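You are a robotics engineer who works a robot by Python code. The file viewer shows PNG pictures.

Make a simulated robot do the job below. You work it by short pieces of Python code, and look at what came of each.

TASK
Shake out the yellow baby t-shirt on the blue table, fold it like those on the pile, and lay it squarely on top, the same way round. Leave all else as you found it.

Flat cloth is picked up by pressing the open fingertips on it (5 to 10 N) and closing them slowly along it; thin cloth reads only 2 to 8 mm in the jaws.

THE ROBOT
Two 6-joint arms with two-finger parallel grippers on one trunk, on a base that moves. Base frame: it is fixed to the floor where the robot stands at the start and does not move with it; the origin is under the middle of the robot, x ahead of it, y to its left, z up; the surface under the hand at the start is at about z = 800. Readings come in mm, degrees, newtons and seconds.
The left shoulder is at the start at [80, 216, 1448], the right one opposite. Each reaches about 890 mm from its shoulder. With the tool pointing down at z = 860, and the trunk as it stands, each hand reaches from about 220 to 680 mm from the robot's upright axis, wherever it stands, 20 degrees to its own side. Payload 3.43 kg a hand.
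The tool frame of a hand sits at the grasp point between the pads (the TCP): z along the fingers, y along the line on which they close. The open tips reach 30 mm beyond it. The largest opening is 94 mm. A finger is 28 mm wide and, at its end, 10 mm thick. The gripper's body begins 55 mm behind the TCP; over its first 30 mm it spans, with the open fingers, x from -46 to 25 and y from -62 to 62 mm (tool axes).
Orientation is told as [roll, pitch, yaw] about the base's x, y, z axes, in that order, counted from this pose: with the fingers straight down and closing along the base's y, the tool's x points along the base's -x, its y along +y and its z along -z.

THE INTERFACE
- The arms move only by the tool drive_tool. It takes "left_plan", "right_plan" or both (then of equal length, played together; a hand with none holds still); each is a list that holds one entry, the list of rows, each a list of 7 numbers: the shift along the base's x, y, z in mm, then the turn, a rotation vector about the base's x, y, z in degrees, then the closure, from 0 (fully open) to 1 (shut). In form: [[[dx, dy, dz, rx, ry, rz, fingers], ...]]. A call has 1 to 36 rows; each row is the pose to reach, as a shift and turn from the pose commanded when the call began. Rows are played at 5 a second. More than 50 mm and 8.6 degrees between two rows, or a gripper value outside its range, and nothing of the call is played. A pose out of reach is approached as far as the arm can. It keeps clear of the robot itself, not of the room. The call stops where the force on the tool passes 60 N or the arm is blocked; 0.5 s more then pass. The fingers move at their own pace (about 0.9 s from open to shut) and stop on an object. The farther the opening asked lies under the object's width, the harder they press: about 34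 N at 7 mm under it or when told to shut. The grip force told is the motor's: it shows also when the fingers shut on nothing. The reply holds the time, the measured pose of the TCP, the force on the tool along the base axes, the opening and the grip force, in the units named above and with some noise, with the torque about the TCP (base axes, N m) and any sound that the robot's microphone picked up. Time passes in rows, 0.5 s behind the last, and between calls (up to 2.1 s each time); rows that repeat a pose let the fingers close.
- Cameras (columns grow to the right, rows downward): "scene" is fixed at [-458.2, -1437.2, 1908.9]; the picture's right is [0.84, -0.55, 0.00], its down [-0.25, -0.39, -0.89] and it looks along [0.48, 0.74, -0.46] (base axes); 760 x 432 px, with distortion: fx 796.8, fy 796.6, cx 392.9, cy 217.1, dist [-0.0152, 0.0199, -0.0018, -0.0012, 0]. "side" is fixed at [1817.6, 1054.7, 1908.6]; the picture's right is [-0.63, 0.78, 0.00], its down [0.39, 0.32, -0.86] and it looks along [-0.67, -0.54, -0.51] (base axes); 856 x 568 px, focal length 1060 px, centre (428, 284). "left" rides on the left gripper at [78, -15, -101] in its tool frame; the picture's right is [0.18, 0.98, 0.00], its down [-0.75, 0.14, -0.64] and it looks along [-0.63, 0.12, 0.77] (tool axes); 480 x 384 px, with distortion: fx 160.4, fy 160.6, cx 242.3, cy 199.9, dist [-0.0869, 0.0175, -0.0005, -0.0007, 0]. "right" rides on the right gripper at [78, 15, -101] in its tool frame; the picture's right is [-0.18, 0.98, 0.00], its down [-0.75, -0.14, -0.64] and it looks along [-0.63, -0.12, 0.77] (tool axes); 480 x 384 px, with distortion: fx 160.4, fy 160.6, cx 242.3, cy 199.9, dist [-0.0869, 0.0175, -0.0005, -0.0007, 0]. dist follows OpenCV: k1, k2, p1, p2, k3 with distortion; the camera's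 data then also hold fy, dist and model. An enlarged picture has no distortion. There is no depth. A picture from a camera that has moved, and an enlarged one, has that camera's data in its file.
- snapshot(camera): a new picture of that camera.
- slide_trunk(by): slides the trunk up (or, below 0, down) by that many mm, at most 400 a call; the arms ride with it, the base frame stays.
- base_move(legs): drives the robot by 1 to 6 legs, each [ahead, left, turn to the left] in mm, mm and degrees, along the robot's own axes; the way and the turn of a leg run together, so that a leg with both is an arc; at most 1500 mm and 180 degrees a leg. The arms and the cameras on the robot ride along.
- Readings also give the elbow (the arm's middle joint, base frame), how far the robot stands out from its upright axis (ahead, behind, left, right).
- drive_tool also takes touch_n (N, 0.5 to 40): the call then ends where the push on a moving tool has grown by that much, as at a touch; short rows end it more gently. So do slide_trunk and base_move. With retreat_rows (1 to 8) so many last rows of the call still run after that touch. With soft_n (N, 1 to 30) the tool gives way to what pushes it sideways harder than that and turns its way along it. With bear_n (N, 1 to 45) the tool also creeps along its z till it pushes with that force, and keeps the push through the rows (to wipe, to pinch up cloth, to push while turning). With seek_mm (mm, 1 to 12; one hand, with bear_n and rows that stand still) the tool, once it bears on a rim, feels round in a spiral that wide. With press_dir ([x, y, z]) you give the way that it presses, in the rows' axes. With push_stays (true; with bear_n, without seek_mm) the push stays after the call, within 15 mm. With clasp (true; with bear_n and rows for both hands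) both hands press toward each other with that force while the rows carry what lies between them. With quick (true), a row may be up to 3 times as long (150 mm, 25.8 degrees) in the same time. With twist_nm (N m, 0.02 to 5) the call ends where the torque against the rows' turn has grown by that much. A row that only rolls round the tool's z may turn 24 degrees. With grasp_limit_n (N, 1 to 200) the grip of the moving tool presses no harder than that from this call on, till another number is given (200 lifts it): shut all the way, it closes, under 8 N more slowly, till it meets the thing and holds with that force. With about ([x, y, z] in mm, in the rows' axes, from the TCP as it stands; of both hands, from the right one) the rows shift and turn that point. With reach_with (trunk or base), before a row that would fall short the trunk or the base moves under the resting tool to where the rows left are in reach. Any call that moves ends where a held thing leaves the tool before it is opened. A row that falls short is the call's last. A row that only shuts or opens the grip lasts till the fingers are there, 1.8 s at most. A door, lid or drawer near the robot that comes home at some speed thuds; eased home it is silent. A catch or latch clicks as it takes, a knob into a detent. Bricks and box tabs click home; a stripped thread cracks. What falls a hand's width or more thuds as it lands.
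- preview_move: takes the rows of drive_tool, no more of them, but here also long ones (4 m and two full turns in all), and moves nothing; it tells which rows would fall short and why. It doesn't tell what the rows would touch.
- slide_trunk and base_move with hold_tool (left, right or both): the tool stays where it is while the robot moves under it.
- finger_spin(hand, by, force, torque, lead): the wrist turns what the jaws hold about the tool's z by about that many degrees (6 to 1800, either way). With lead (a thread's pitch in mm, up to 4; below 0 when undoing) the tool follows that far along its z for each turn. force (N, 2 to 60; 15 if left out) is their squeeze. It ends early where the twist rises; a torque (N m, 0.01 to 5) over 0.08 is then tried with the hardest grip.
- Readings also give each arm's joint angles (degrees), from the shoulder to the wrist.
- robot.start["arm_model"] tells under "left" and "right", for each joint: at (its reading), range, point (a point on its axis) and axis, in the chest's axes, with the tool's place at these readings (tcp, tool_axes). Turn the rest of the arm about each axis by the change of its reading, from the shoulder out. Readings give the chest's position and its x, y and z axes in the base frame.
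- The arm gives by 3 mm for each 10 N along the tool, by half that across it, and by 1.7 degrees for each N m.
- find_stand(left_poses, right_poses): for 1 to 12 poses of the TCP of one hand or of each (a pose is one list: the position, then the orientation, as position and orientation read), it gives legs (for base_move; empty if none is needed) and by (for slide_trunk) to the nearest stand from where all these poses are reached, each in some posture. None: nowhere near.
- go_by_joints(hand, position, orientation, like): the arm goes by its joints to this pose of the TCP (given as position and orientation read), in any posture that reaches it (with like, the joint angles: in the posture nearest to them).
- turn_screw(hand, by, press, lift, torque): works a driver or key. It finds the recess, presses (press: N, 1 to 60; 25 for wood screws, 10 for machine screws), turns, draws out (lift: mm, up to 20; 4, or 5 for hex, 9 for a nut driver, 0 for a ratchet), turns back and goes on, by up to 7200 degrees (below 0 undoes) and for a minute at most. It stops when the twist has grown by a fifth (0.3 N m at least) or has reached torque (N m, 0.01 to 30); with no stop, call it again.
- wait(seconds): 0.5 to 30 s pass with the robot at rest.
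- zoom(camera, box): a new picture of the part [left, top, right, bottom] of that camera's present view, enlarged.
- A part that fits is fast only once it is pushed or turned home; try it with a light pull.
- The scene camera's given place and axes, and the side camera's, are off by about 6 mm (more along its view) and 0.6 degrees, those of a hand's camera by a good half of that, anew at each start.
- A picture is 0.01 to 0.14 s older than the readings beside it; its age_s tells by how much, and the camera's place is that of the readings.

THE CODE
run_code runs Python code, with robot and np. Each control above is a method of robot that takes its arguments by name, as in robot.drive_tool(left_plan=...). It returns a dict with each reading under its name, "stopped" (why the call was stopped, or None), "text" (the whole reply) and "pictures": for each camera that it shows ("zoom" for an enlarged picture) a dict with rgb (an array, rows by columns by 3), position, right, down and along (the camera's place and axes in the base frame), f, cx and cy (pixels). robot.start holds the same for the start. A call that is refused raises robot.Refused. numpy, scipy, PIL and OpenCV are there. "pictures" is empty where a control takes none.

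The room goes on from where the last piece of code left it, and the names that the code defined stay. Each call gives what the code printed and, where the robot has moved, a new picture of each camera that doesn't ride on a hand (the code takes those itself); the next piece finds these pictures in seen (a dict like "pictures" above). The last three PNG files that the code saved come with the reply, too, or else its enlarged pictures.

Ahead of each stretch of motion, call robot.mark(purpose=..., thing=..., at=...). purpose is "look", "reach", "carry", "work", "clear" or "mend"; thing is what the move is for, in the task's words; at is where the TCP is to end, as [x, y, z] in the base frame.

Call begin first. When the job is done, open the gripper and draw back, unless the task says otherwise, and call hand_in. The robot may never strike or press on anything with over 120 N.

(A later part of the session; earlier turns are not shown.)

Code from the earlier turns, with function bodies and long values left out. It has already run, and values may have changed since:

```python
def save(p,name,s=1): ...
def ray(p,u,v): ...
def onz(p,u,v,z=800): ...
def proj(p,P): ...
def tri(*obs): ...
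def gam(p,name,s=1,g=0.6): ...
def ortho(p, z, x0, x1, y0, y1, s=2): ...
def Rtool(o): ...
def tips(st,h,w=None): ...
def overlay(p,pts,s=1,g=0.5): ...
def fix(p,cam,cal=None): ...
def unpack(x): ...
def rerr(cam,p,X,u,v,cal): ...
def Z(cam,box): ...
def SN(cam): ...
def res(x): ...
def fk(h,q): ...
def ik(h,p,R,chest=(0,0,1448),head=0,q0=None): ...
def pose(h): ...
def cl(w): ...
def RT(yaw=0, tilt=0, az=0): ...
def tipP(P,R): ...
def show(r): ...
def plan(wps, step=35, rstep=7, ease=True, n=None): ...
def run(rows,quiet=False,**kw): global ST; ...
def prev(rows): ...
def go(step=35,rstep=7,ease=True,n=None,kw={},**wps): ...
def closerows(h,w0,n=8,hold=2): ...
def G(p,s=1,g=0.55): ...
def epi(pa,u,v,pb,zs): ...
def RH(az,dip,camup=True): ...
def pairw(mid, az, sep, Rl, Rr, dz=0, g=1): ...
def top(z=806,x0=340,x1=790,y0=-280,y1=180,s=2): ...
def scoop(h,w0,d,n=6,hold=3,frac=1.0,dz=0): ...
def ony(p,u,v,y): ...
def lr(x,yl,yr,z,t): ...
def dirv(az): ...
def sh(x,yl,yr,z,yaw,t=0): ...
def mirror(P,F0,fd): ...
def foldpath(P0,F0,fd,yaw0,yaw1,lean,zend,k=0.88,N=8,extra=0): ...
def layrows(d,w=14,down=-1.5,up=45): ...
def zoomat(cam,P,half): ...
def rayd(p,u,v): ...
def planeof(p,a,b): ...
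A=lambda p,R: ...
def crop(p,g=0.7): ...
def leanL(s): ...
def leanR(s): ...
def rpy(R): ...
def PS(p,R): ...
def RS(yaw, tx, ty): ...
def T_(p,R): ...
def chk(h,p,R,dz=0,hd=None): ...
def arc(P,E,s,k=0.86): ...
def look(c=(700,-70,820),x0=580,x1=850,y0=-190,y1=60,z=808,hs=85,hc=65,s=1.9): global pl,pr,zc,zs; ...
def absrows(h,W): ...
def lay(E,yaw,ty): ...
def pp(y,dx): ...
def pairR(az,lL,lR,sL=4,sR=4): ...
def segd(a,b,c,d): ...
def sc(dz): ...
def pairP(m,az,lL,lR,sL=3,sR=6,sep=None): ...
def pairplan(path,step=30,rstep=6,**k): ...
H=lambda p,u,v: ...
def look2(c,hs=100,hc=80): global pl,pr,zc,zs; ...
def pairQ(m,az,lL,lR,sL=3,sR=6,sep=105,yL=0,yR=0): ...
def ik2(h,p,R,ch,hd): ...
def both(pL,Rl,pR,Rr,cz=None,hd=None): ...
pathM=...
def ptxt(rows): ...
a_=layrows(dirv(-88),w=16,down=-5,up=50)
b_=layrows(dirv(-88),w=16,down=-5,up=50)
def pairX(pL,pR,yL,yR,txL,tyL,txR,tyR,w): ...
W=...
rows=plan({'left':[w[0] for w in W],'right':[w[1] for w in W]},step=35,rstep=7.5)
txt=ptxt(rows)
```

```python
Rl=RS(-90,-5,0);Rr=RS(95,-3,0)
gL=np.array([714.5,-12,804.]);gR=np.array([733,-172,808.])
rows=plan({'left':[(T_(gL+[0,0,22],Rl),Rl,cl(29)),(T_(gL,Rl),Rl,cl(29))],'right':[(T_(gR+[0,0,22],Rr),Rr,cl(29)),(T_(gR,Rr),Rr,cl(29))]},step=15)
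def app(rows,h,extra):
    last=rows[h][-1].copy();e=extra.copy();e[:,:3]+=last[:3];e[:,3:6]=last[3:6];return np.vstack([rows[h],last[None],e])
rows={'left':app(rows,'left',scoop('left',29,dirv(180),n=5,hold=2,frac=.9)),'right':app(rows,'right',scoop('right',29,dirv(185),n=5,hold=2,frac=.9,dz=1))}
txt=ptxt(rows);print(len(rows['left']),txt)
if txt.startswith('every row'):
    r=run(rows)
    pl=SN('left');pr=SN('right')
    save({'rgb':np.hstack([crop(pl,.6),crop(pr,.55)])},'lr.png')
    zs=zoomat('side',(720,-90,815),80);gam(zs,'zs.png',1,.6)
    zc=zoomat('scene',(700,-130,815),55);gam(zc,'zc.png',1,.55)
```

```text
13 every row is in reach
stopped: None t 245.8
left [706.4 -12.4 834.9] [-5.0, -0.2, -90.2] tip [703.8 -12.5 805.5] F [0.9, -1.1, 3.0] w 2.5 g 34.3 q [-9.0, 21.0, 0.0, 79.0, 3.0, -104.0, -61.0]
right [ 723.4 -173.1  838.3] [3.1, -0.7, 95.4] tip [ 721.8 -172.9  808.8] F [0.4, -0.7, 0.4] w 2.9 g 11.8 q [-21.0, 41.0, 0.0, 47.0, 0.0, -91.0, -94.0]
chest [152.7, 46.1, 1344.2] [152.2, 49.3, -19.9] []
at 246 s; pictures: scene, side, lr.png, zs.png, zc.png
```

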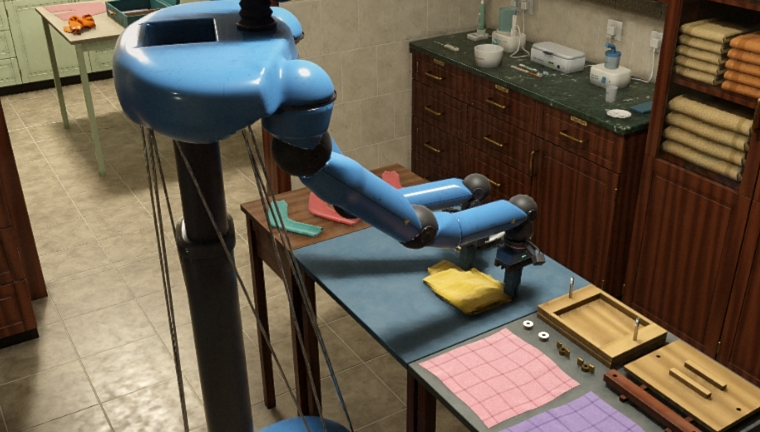

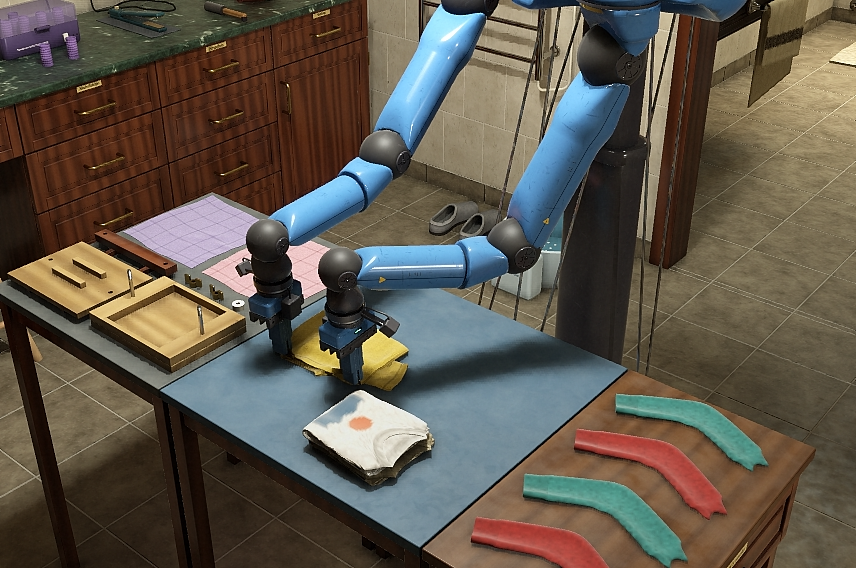

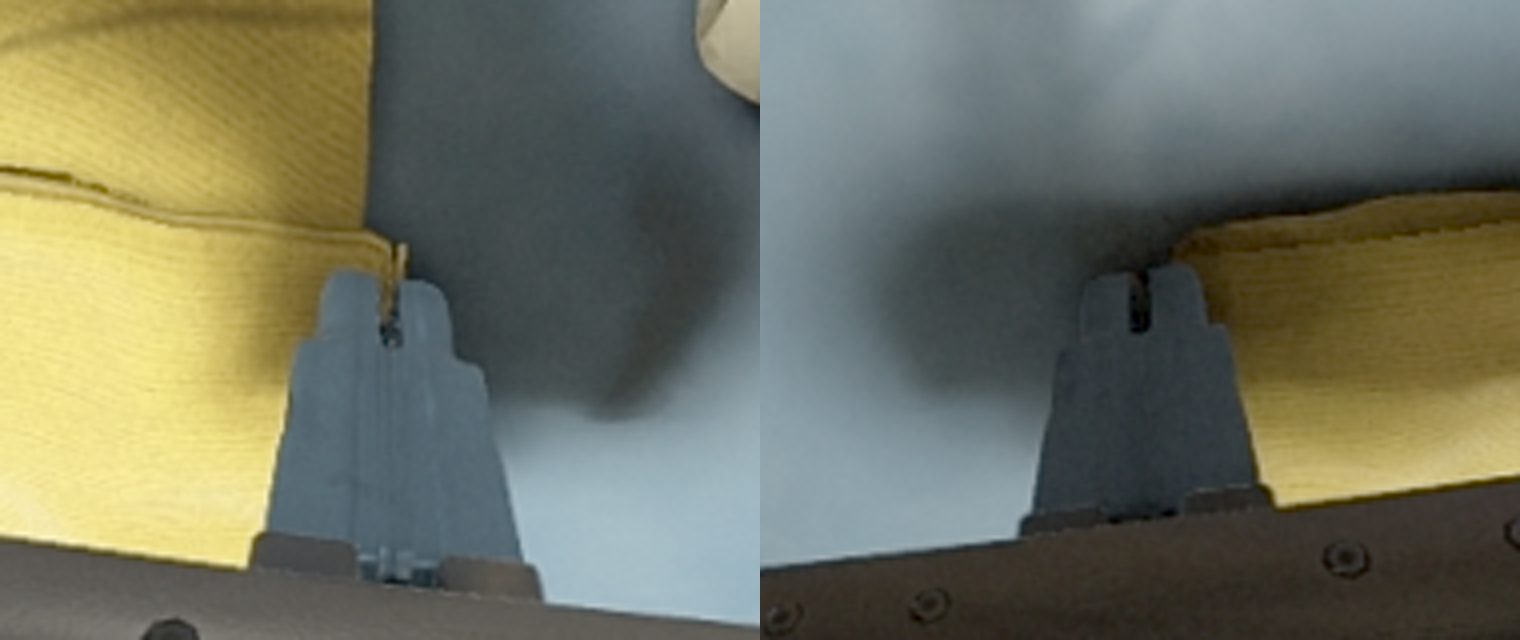

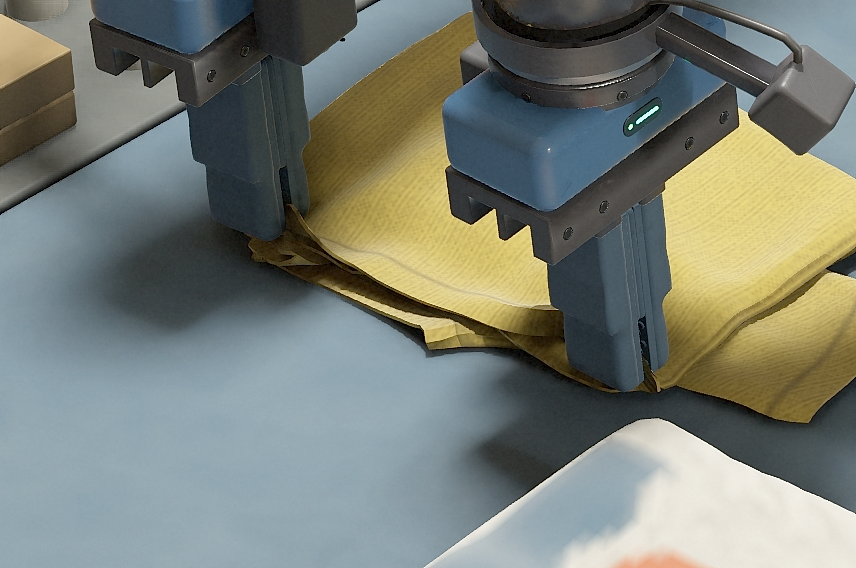

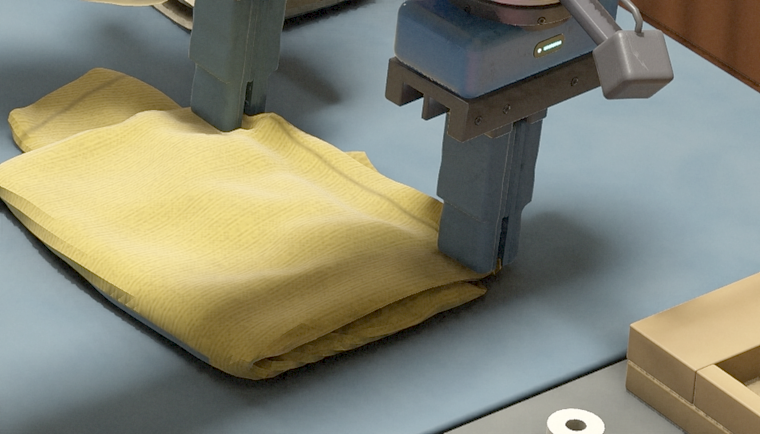

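```python
PL=np.array([703.8,-12.5,805.5]);PR=np.array([721.8,-172.9,808.8])
EL=np.array([416,-22,807.]);ER=np.array([405,-183,811.])
ss=np.arange(1,11)/10;tx=np.interp(ss,[0,.2,.45,.7,.9,1],[-4,6,24,30,22,16])
wl=[];wr=[]
for s,t in zip(ss,tx):
    Rl=RS(-90,t,-8*np.sin(np.pi*s));Rr=RS(95-5*s,t,0)
    wl.append((T_(arc(PL,EL,s,.88),Rl),Rl,1));wr.append((T_(arc(PR,ER,s,.86),Rr),Rr,1))
rows=plan({'left':wl,'right':wr},step=30,rstep=5)
txt=ptxt(rows);print(len(rows['left']),txt)
if txt.startswith('every row'):
    robot.mark(purpose='mend',thing='yellow baby t-shirt: open the half fold',at=wl[-1][0].round().tolist())
    r=run(rows)
    look((570,-80,810),370,780,-230,100,806,125,90,1.45)
```

```text
17 every row is in reach
stopped: None t 249.7
left [407.3 -21.4 833.8] [16.2, 0.0, -89.8] tip [415.5 -21.4 805.5] F [0.0, 0.1, 0.9] w 2.3 g 34.1 q [-59.0, -17.0, 0.0, 121.0, -16.0, -101.0, -15.0]
right [ 396.7 -183.3  839.5] [-16.2, 0.2, 90.0] tip [ 404.9 -183.4  811.2] F [0.7, 0.4, 3.4] w 2.5 g 10.5 q [-20.0, -27.0, 0.0, 130.0, -0.0, -86.0, -90.0]
chest [152.5, 46.1, 1344.3] [152.2, 49.3, -19.9] []
at 250 s; pictures: scene, side, lr.png, z.png, o.png
```

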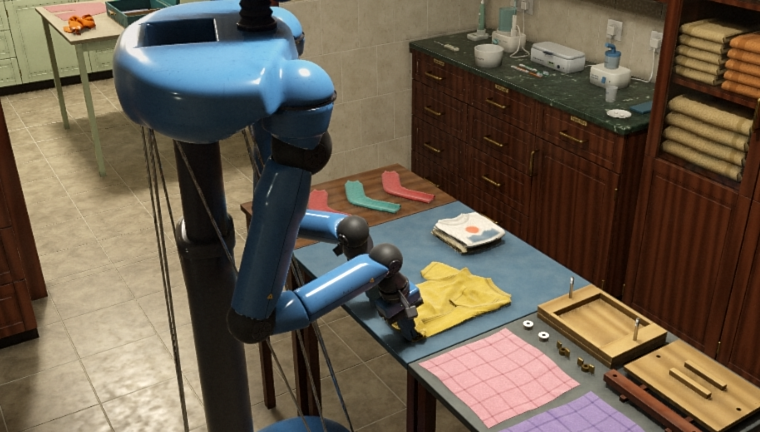

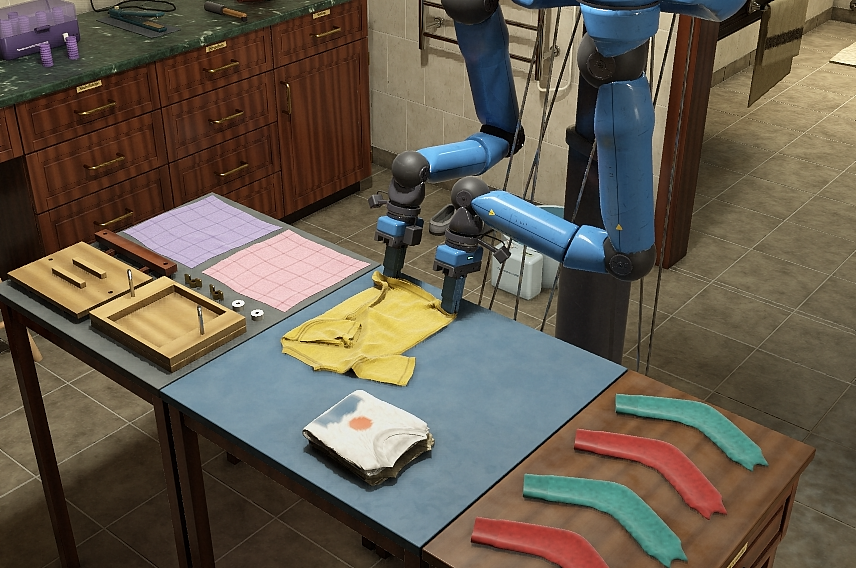

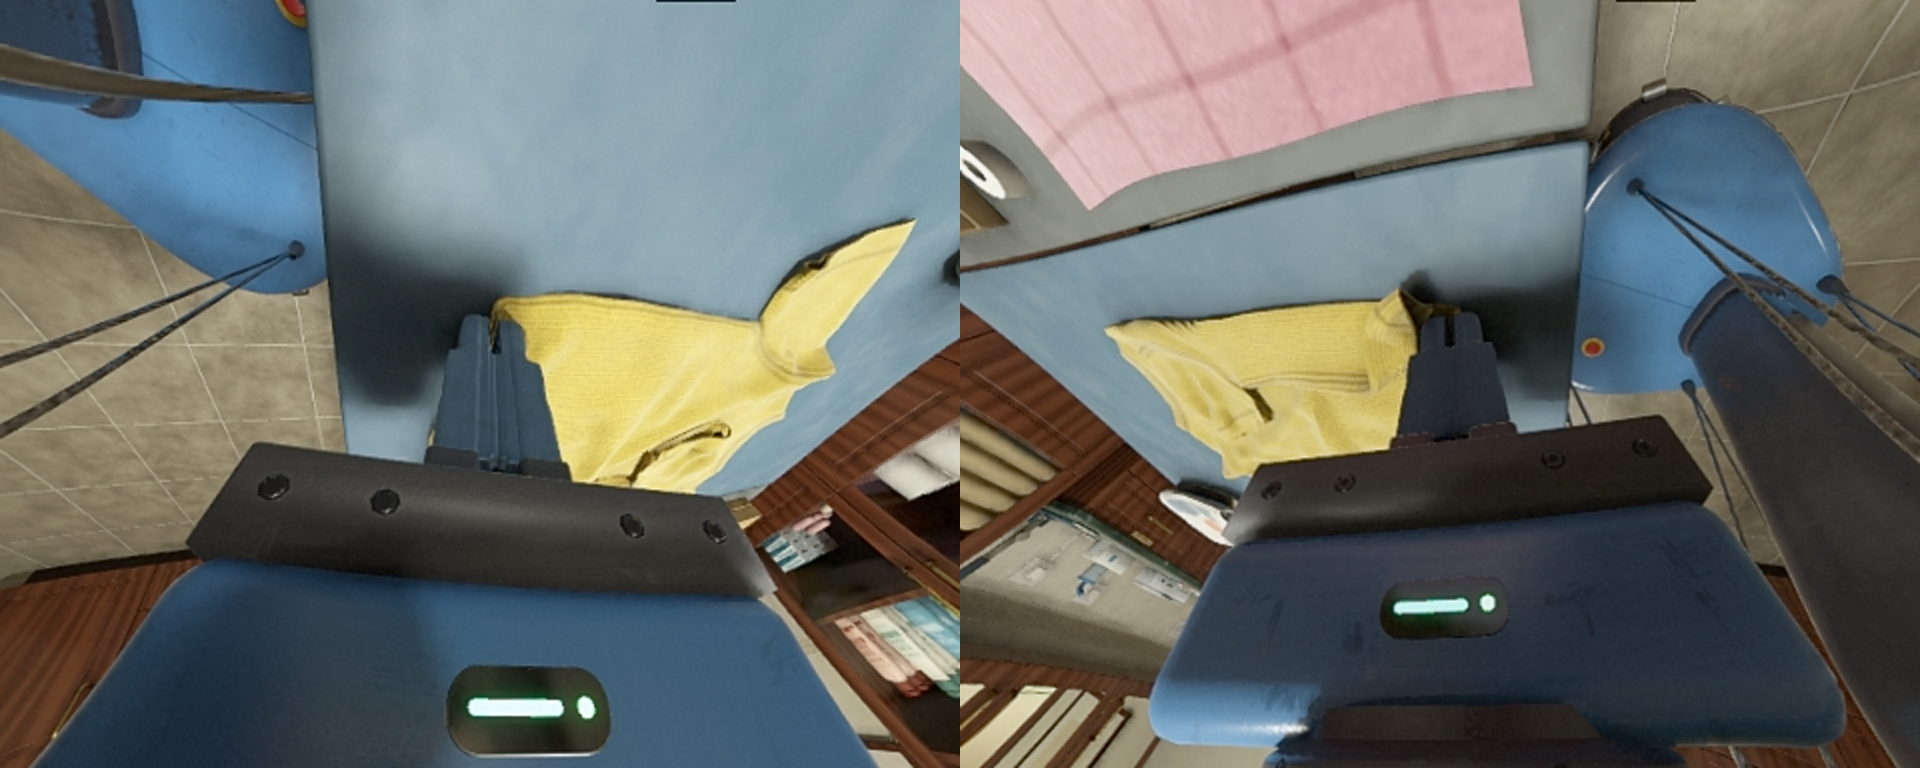

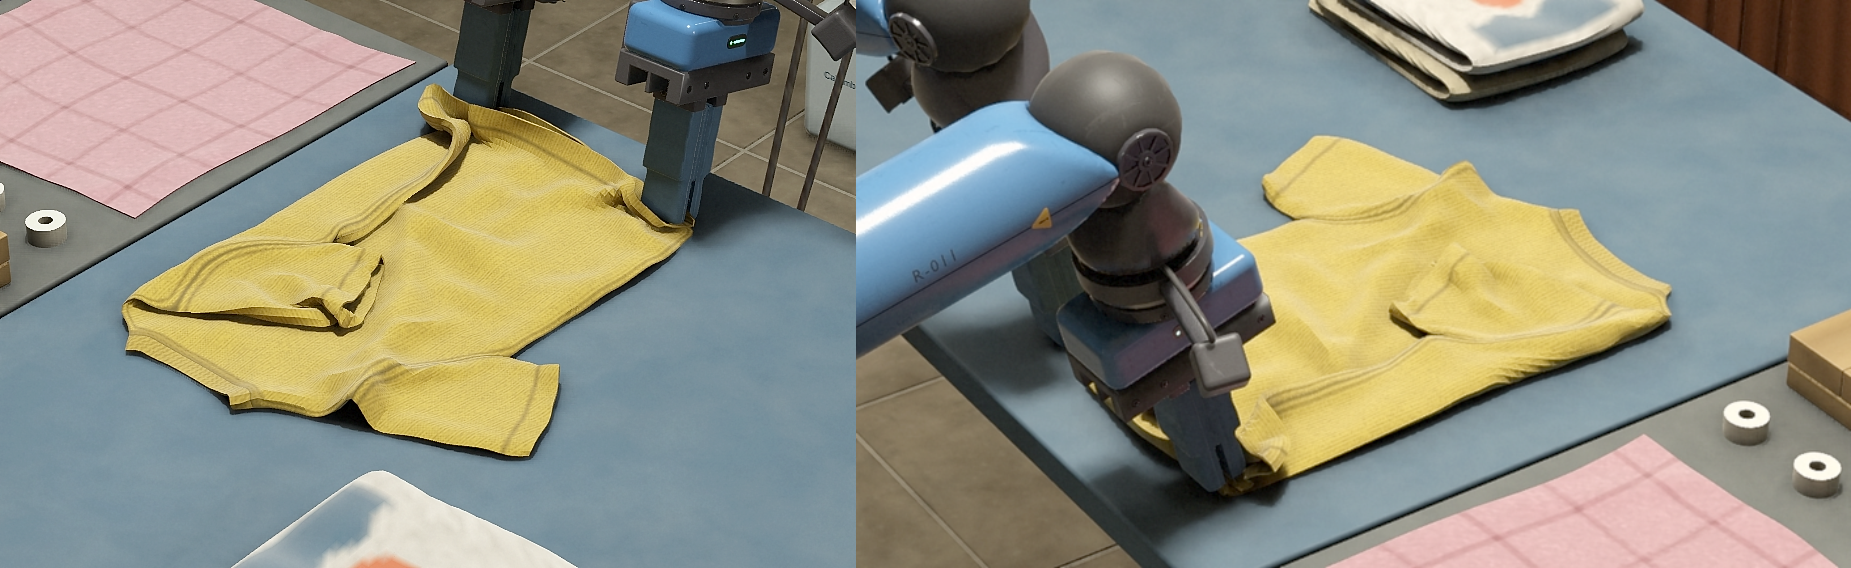

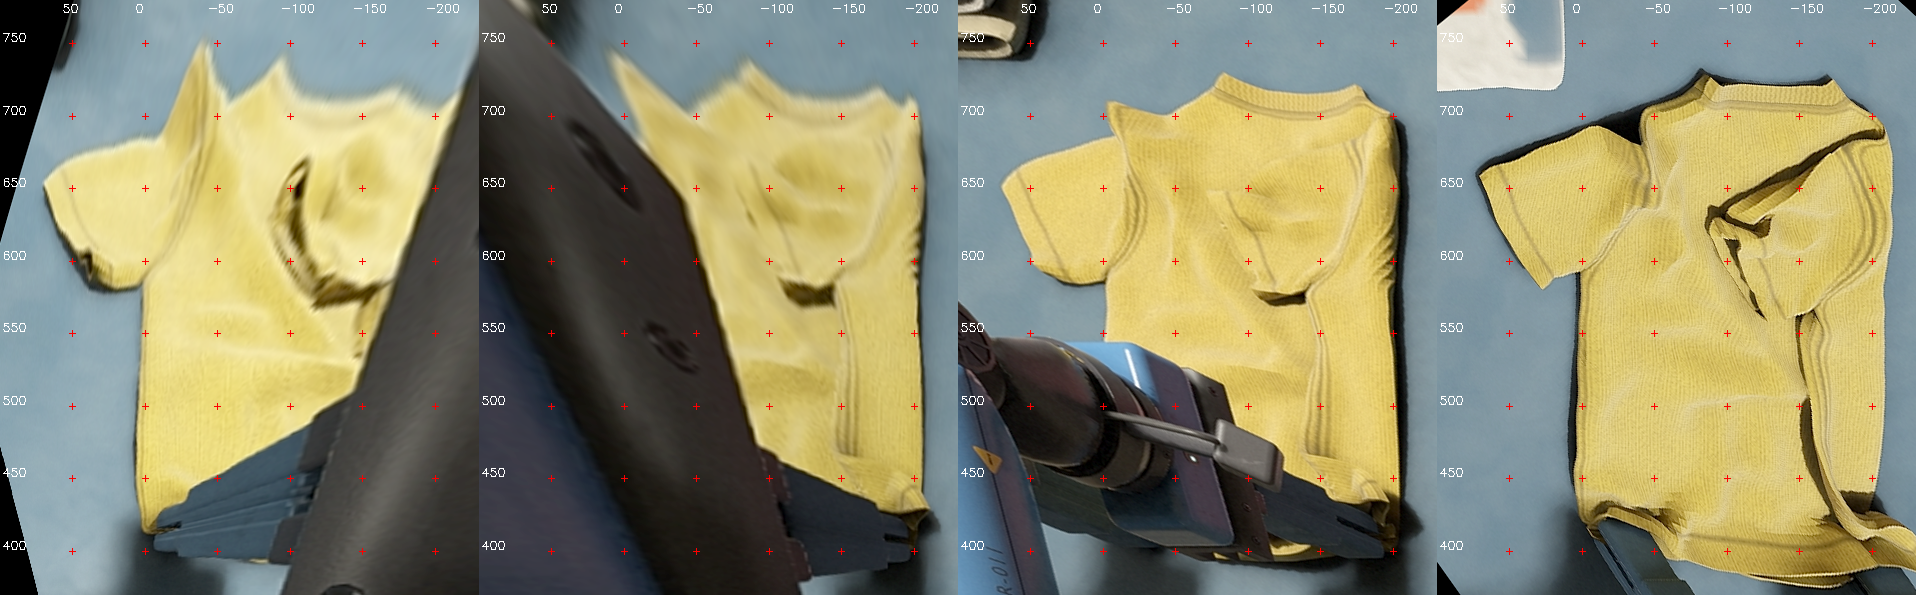

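```python
a_=layrows(dirv(180),w=16,down=-1,up=42);b_=layrows(dirv(180),w=16,down=-5,up=38)
for q in (a_,b_): q[-1,0]+=22;q[-2,0]+=2
rows={'left':a_,'right':b_}
txt=ptxt(rows);print(txt)
if txt.startswith('every row'):
    robot.mark(purpose='mend',thing='yellow baby t-shirt: let go of the hem and stroke it flat',at=[411,-21,876])
    r=run(rows)
    look((450,-100,815),370,560,-240,60,808,80,60,1.6)
```

```text
every row is in reach
stopped: None t 252.7
left [411.1 -21.7 876. ] [15.7, 0.2, -89.9] tip [419.1 -21.6 847.6] F [-0.7, 0.3, 0.6] w 16.4 g 0.0 q [-58.0, -15.0, 0.0, 128.0, -16.0, -109.0, -18.0]
right [ 400.  -182.8  877.3] [-16.2, 0.2, 89.5] tip [ 408.2 -183.   849. ] F [0.3, 2.0, -0.4] w 15.7 g 0.0 q [-21.0, -26.0, 0.0, 135.0, -1.0, -94.0, -89.0]
chest [152.3, 46.1, 1344.2] [152.3, 49.3, -19.9] []
at 253 s; pictures: scene, side, lr.png, z.png, o.png
```

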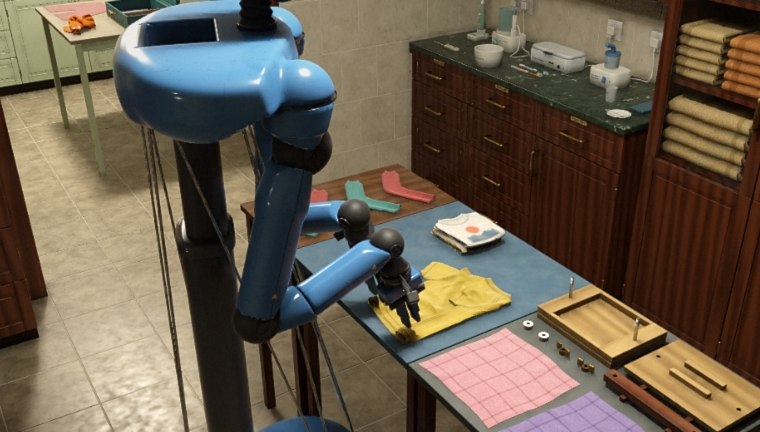

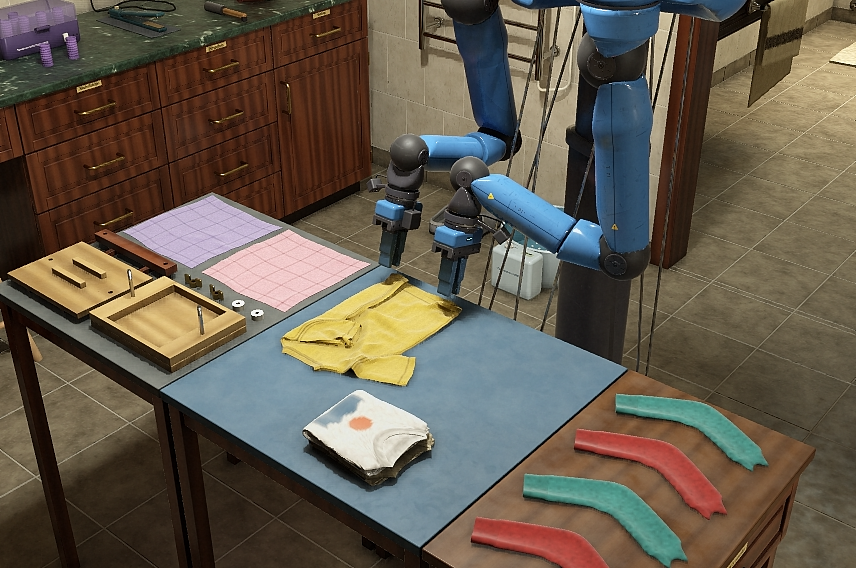

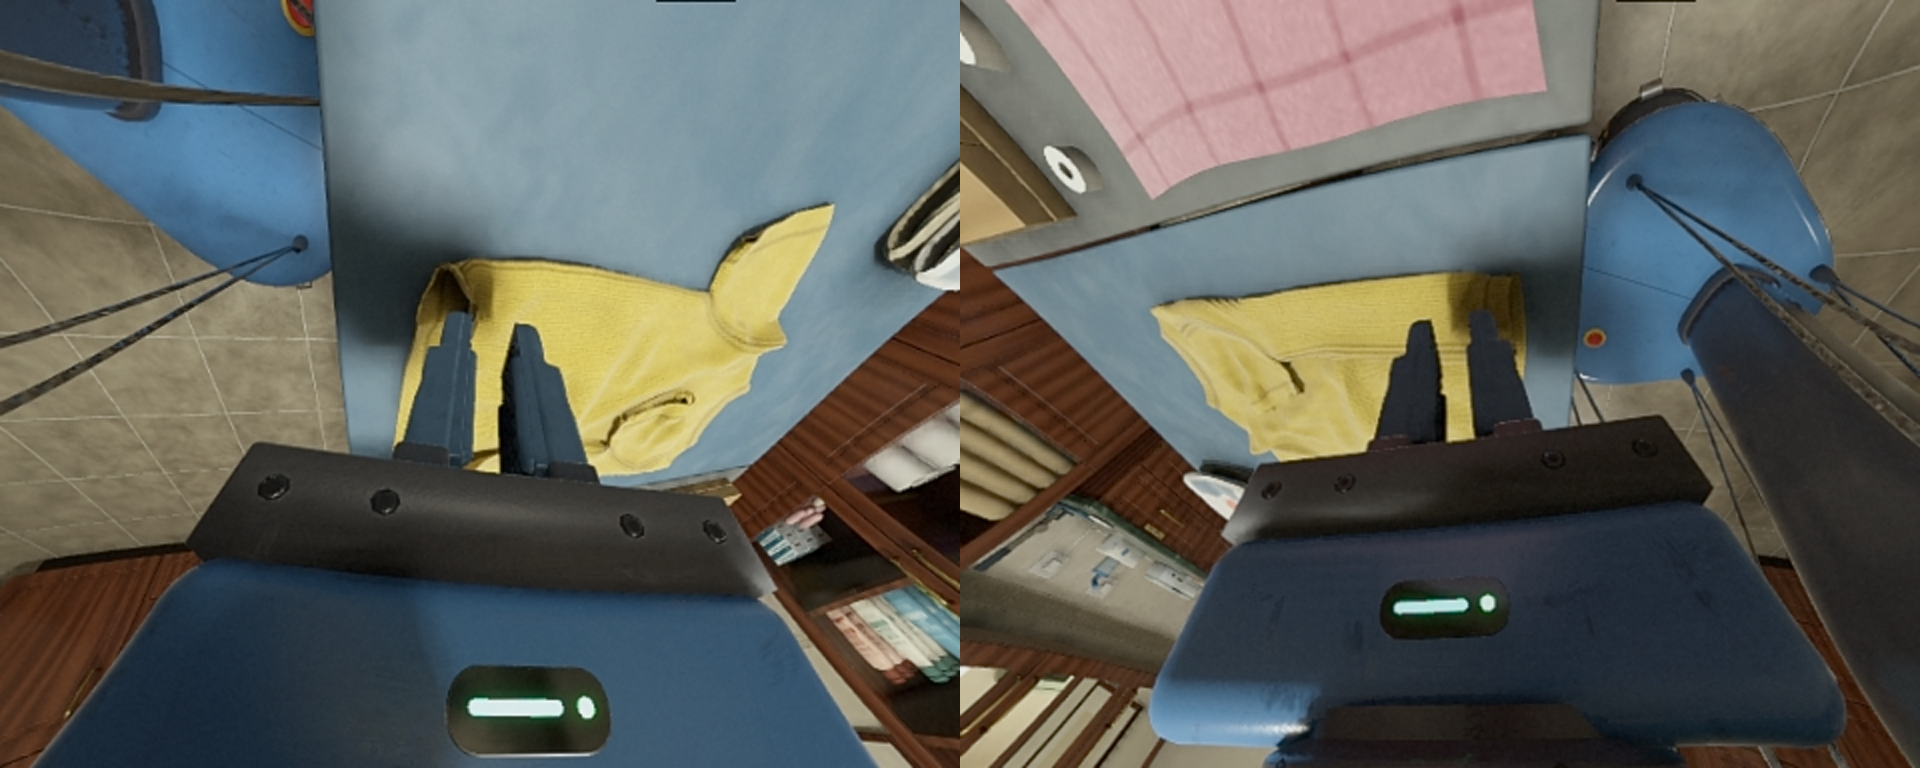

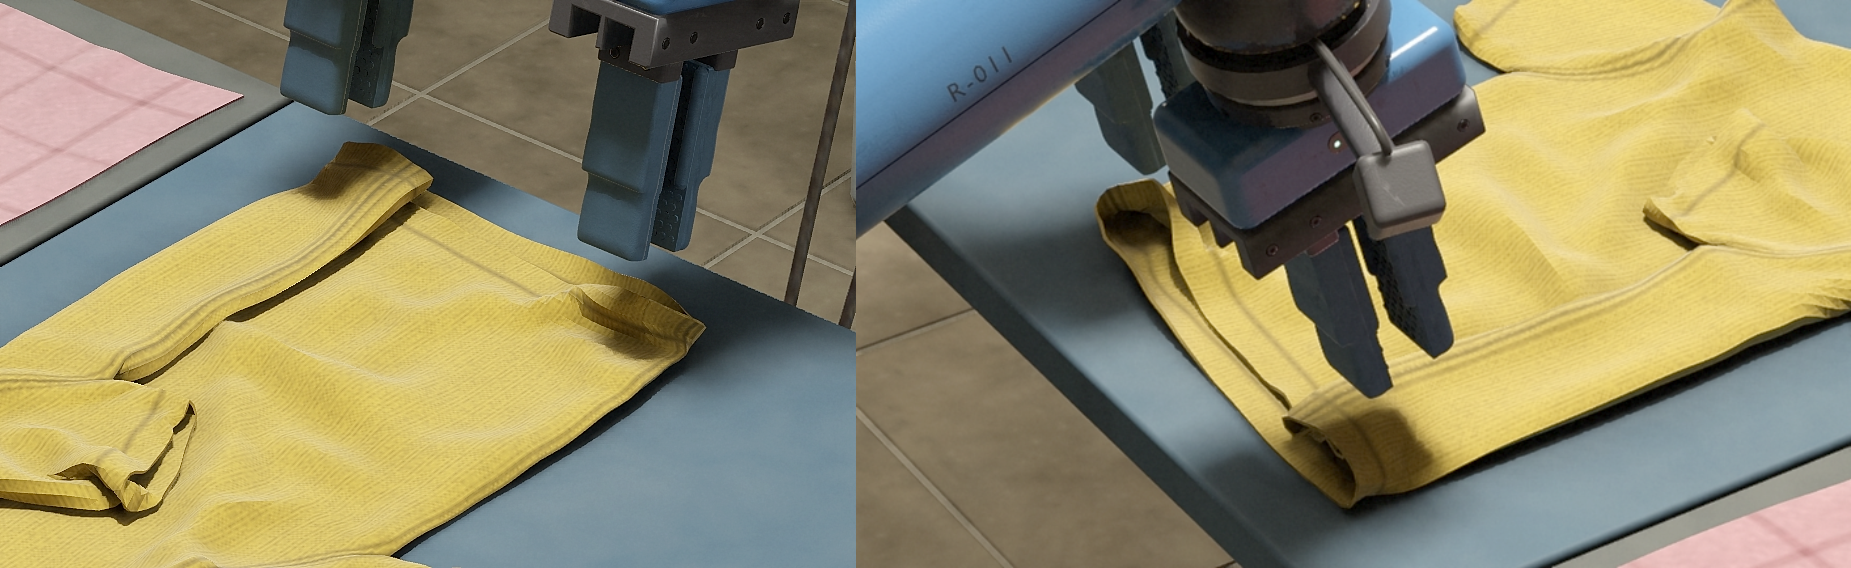

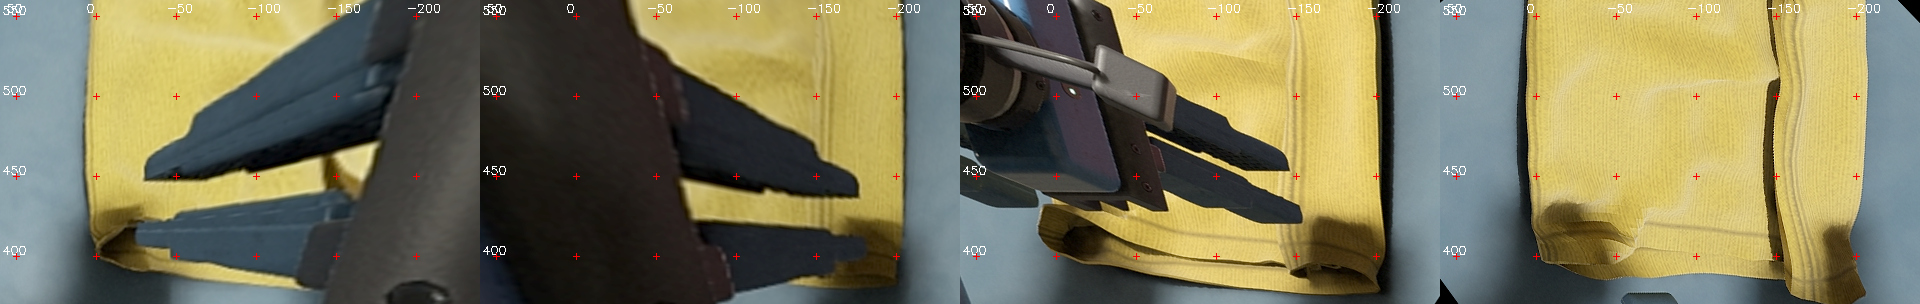

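```python
Ra=RS(-90,16,0)
w=[(T_(p,Ra),Ra,cl(16)) for p in ([452,-24,842],[455,-24,816],[428,-24,811],[422,-24,805.3])]
rows=plan({'left':w},step=20);rows['left']=np.vstack([rows['left'],rows['left'][-1:]])
txt=ptxt(rows);print(txt)
robot.mark(purpose='mend',thing='yellow baby t-shirt: stroke the curled hem flat',at=w[-1][0].round().tolist())
r=run(rows)
W=[pairX([425,-22,838],[410,-180,850],-88,85,16,-3,15,0,17),pairX([520,20,855],[424,-140,850],-45,52,10,-6,12,2,22),pairX([595,42,852],[436,-60,846],0,22,5,-5,8,1,27),pairX([624,45,842],[441,-3,836],27,0,2,-3.6,3,-3,29)]
rows=plan({'left':[w[0] for w in W],'right':[w[1] for w in W]},step=40,rstep=8)
txt=ptxt(rows);print(len(rows['left']),txt)
if txt.startswith('every row'):
    robot.mark(purpose='mend',thing='yellow baby t-shirt: take the left cuff and side edge',at=[624,47,832])
    r=run(rows)
    look((570,-50,810),370,750,-230,110,805,125,90,1.4)
```

```text
every row is in reach
stopped: None t 254.8
left [414.7 -24.6 835.8] [16.4, -0.1, -89.7] tip [423.  -24.6 807.5] F [1.6, 1.1, 7.6] w 15.8 g 0.0 q [-57.0, -16.0, 0.0, 121.0, -16.0, -101.0, -16.0]
right [ 400.4 -183.1  877.2] [-16.2, 0.3, 89.5] tip [ 408.6 -183.3  848.9] F [-0.5, 2.2, 0.2] w 15.7 g 0.0 q [-20.0, -26.0, 0.0, 135.0, -0.0, -94.0, -89.0]
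chest [152.4, 46.4, 1344.4] [152.2, 49.3, -19.9] []
17 every row is in reach
stopped: None t 258.6
left [622.3  47.5 868.9] [-4.4, -0.2, 26.9] tip [623.4  45.5 839.5] F [-0.4, -0.5, 1.4] w 29.3 g 0.1 q [-7.0, 1.0, 0.0, 112.0, 3.0, -110.0, 55.0]
right [439.8  -1.3 865.7] [-3.1, -3.2, 0.3] tip [441.5  -2.9 836.3] F [0.7, -2.2, 0.8] w 28.6 g 0.0 q [-55.0, -1.0, 0.0, 114.0, -5.0, -112.0, 33.0]
chest [152.7, 46.2, 1344.2] [152.2, 49.3, -19.9] []
at 259 s; pictures: scene, side, lr.png, z.png, o.png
```

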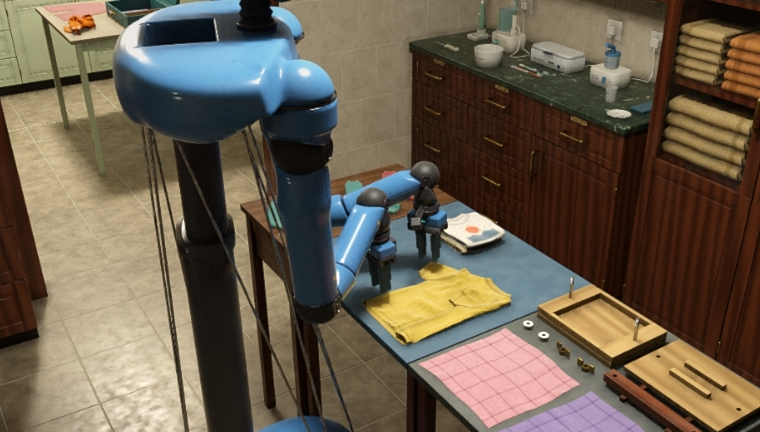

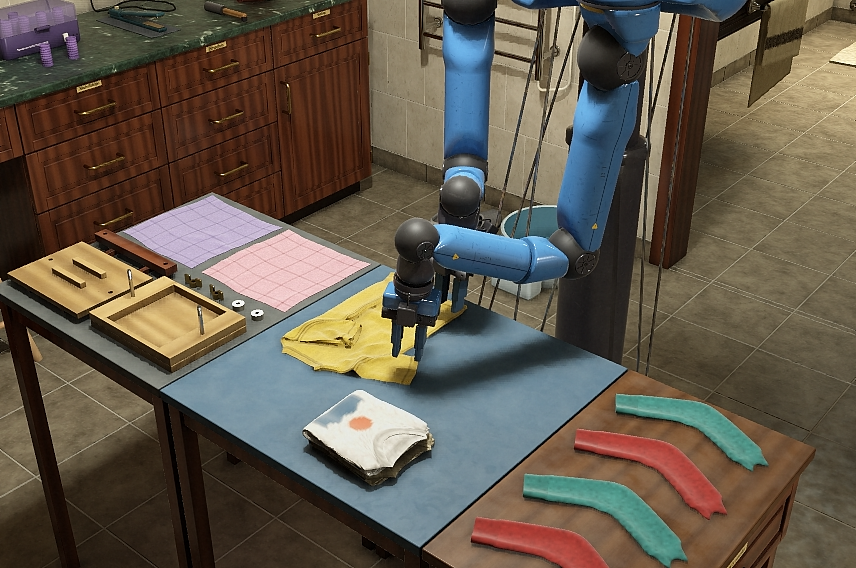

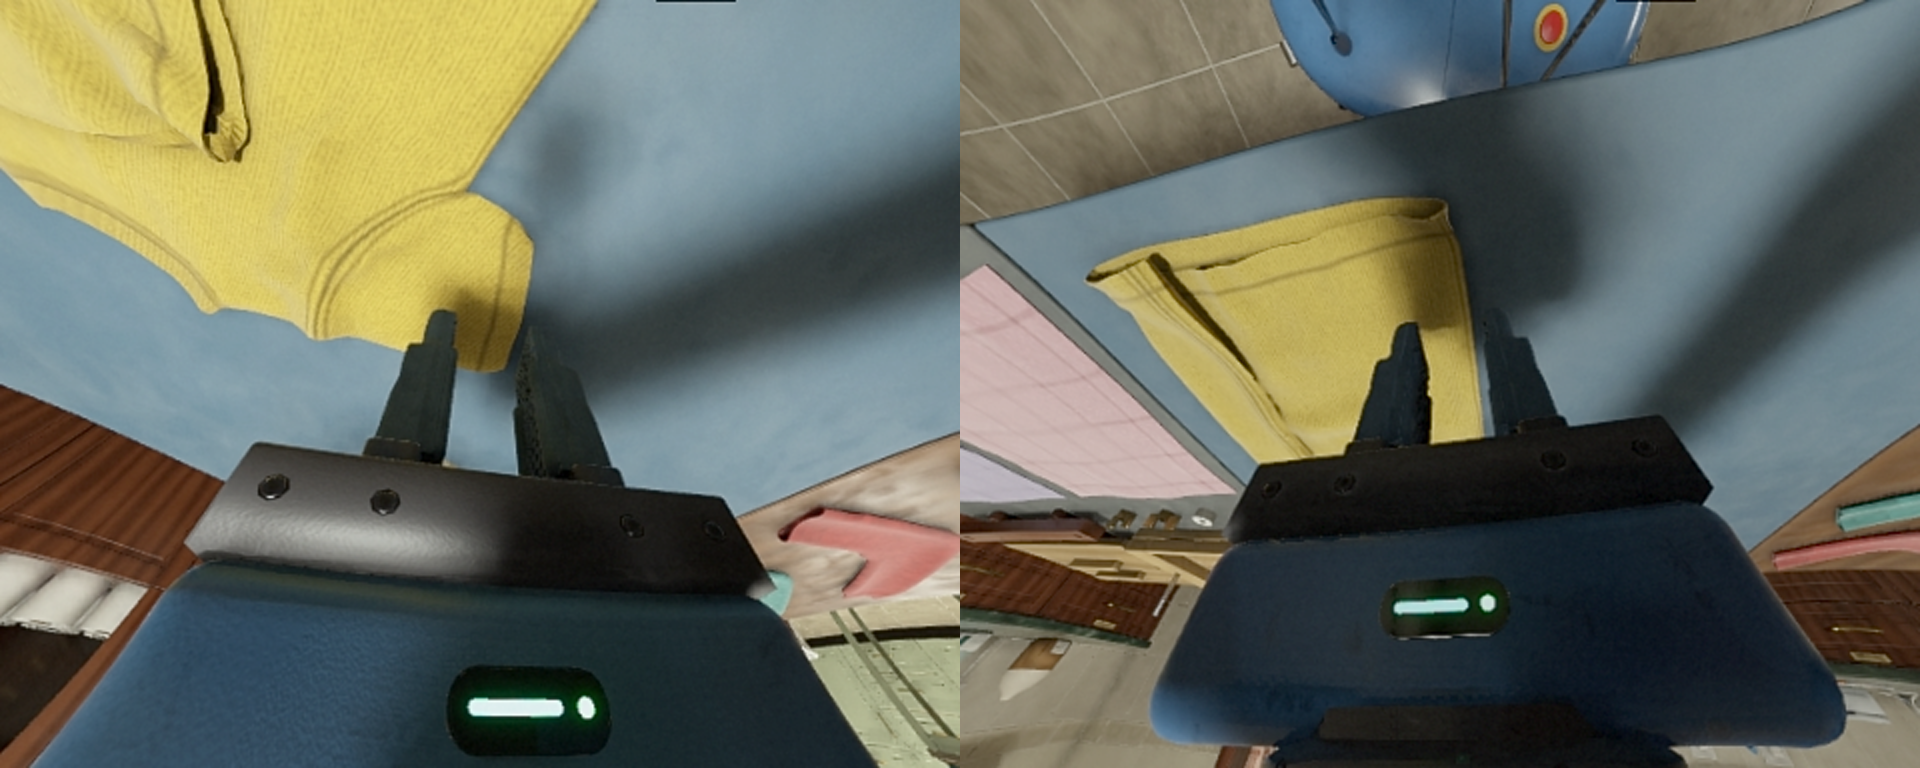

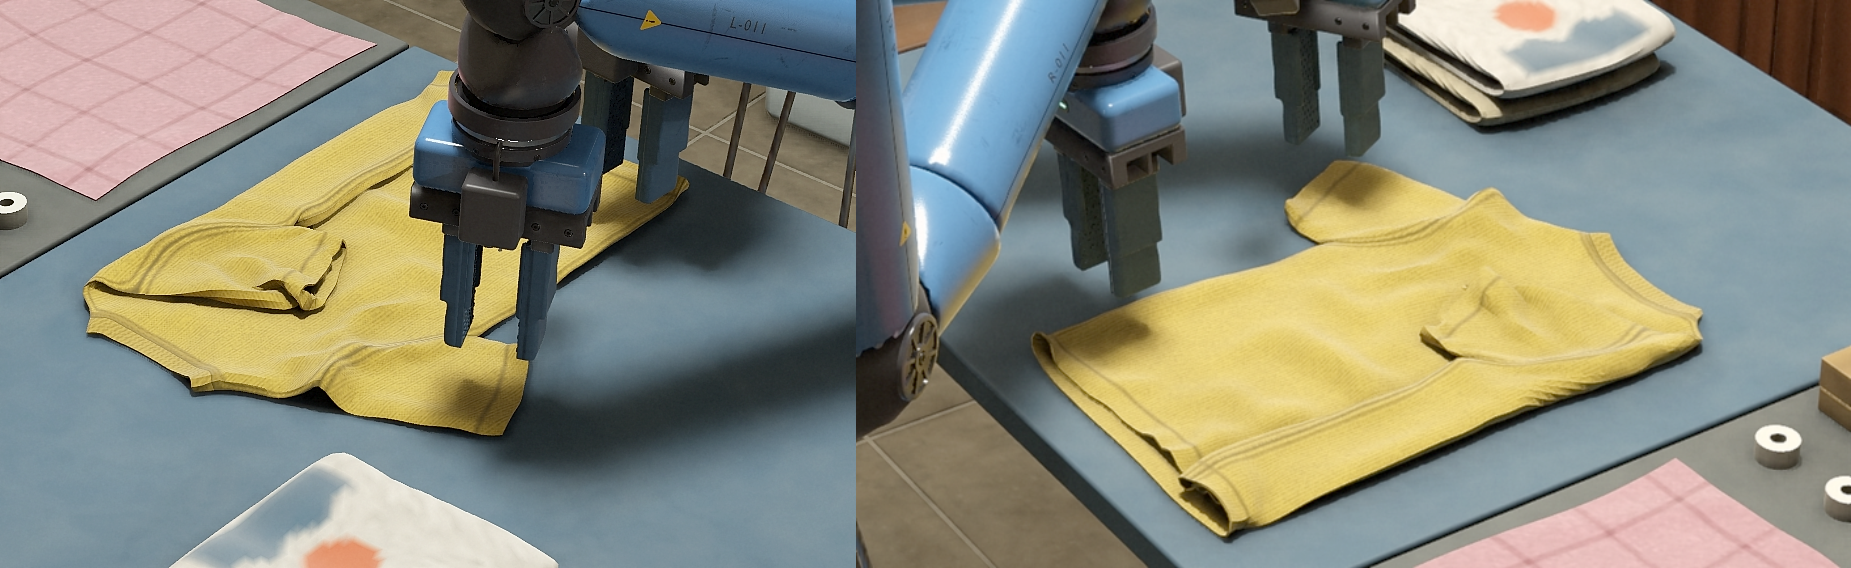

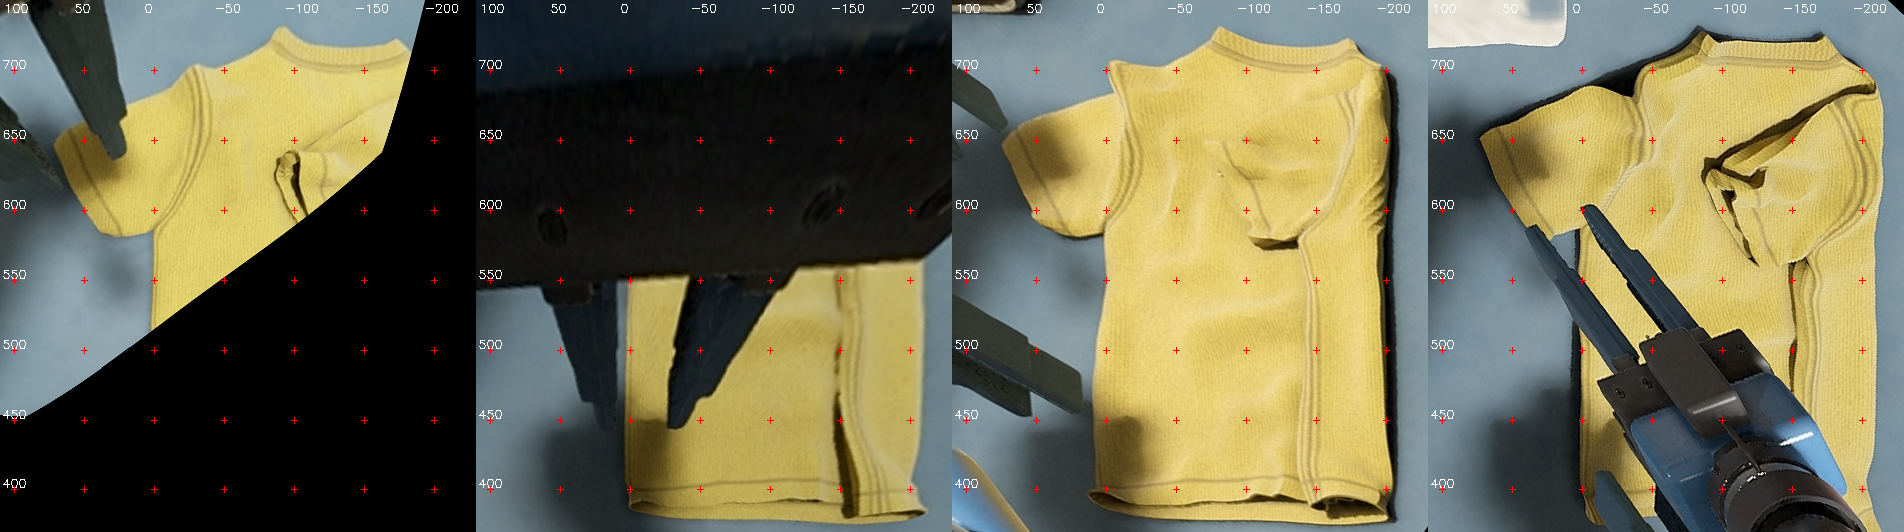

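```python
nL=dirv(117);nR=dirv(90)
gL=np.array([617,56,802.5])-6*nL;gR=np.array([424,4,802.8])-6*nR
Rl=RT(27,4,-63);Rr=RS(0,2,-4)
rows=plan({'left':[(T_(gL+[0,0,20],Rl),Rl,cl(29)),(T_(gL,Rl),Rl,cl(29))],'right':[(T_(gR+[2,0,18],Rr),Rr,cl(29)),(T_(gR,Rr),Rr,cl(29))]},step=15)
rows={'left':app(rows,'left',scoop('left',29,-nL,n=5,hold=2,frac=.9)),'right':app(rows,'right',scoop('right',29,-nR,n=5,hold=2,frac=.9))}
txt=ptxt(rows);print(len(rows['left']),txt)
if txt.startswith('every row'):
    r=run(rows)
    pl=SN('left');pr=SN('right')
    save({'rgb':np.hstack([crop(pl,.6),crop(pr,.55)])},'lr.png')
    zs=zoomat('side',(540,0,815),100);gam(zs,'zs.png',1,.6)
```

```text
12 every row is in reach
stopped: None t 261.1
left [624.2  42.3 832.5] [-3.9, 0.0, 26.8] tip [625.1  40.5 803.1] F [-1.4, -0.3, 2.5] w 3.2 g 5.8 q [-8.0, 1.0, 0.0, 105.0, 2.0, -103.0, 55.0]
right [423.1 -11.  832.4] [-3.6, -2.2, -0.2] tip [424.2 -12.9 803. ] F [0.3, 4.4, 4.4] w 2.5 g 34.4 q [-55.0, -5.0, 0.0, 112.0, -4.0, -107.0, 34.0]
chest [152.4, 46.3, 1344.2] [152.2, 49.3, -19.9] []
at 261 s; pictures: scene, side, lr.png, zs.png
```

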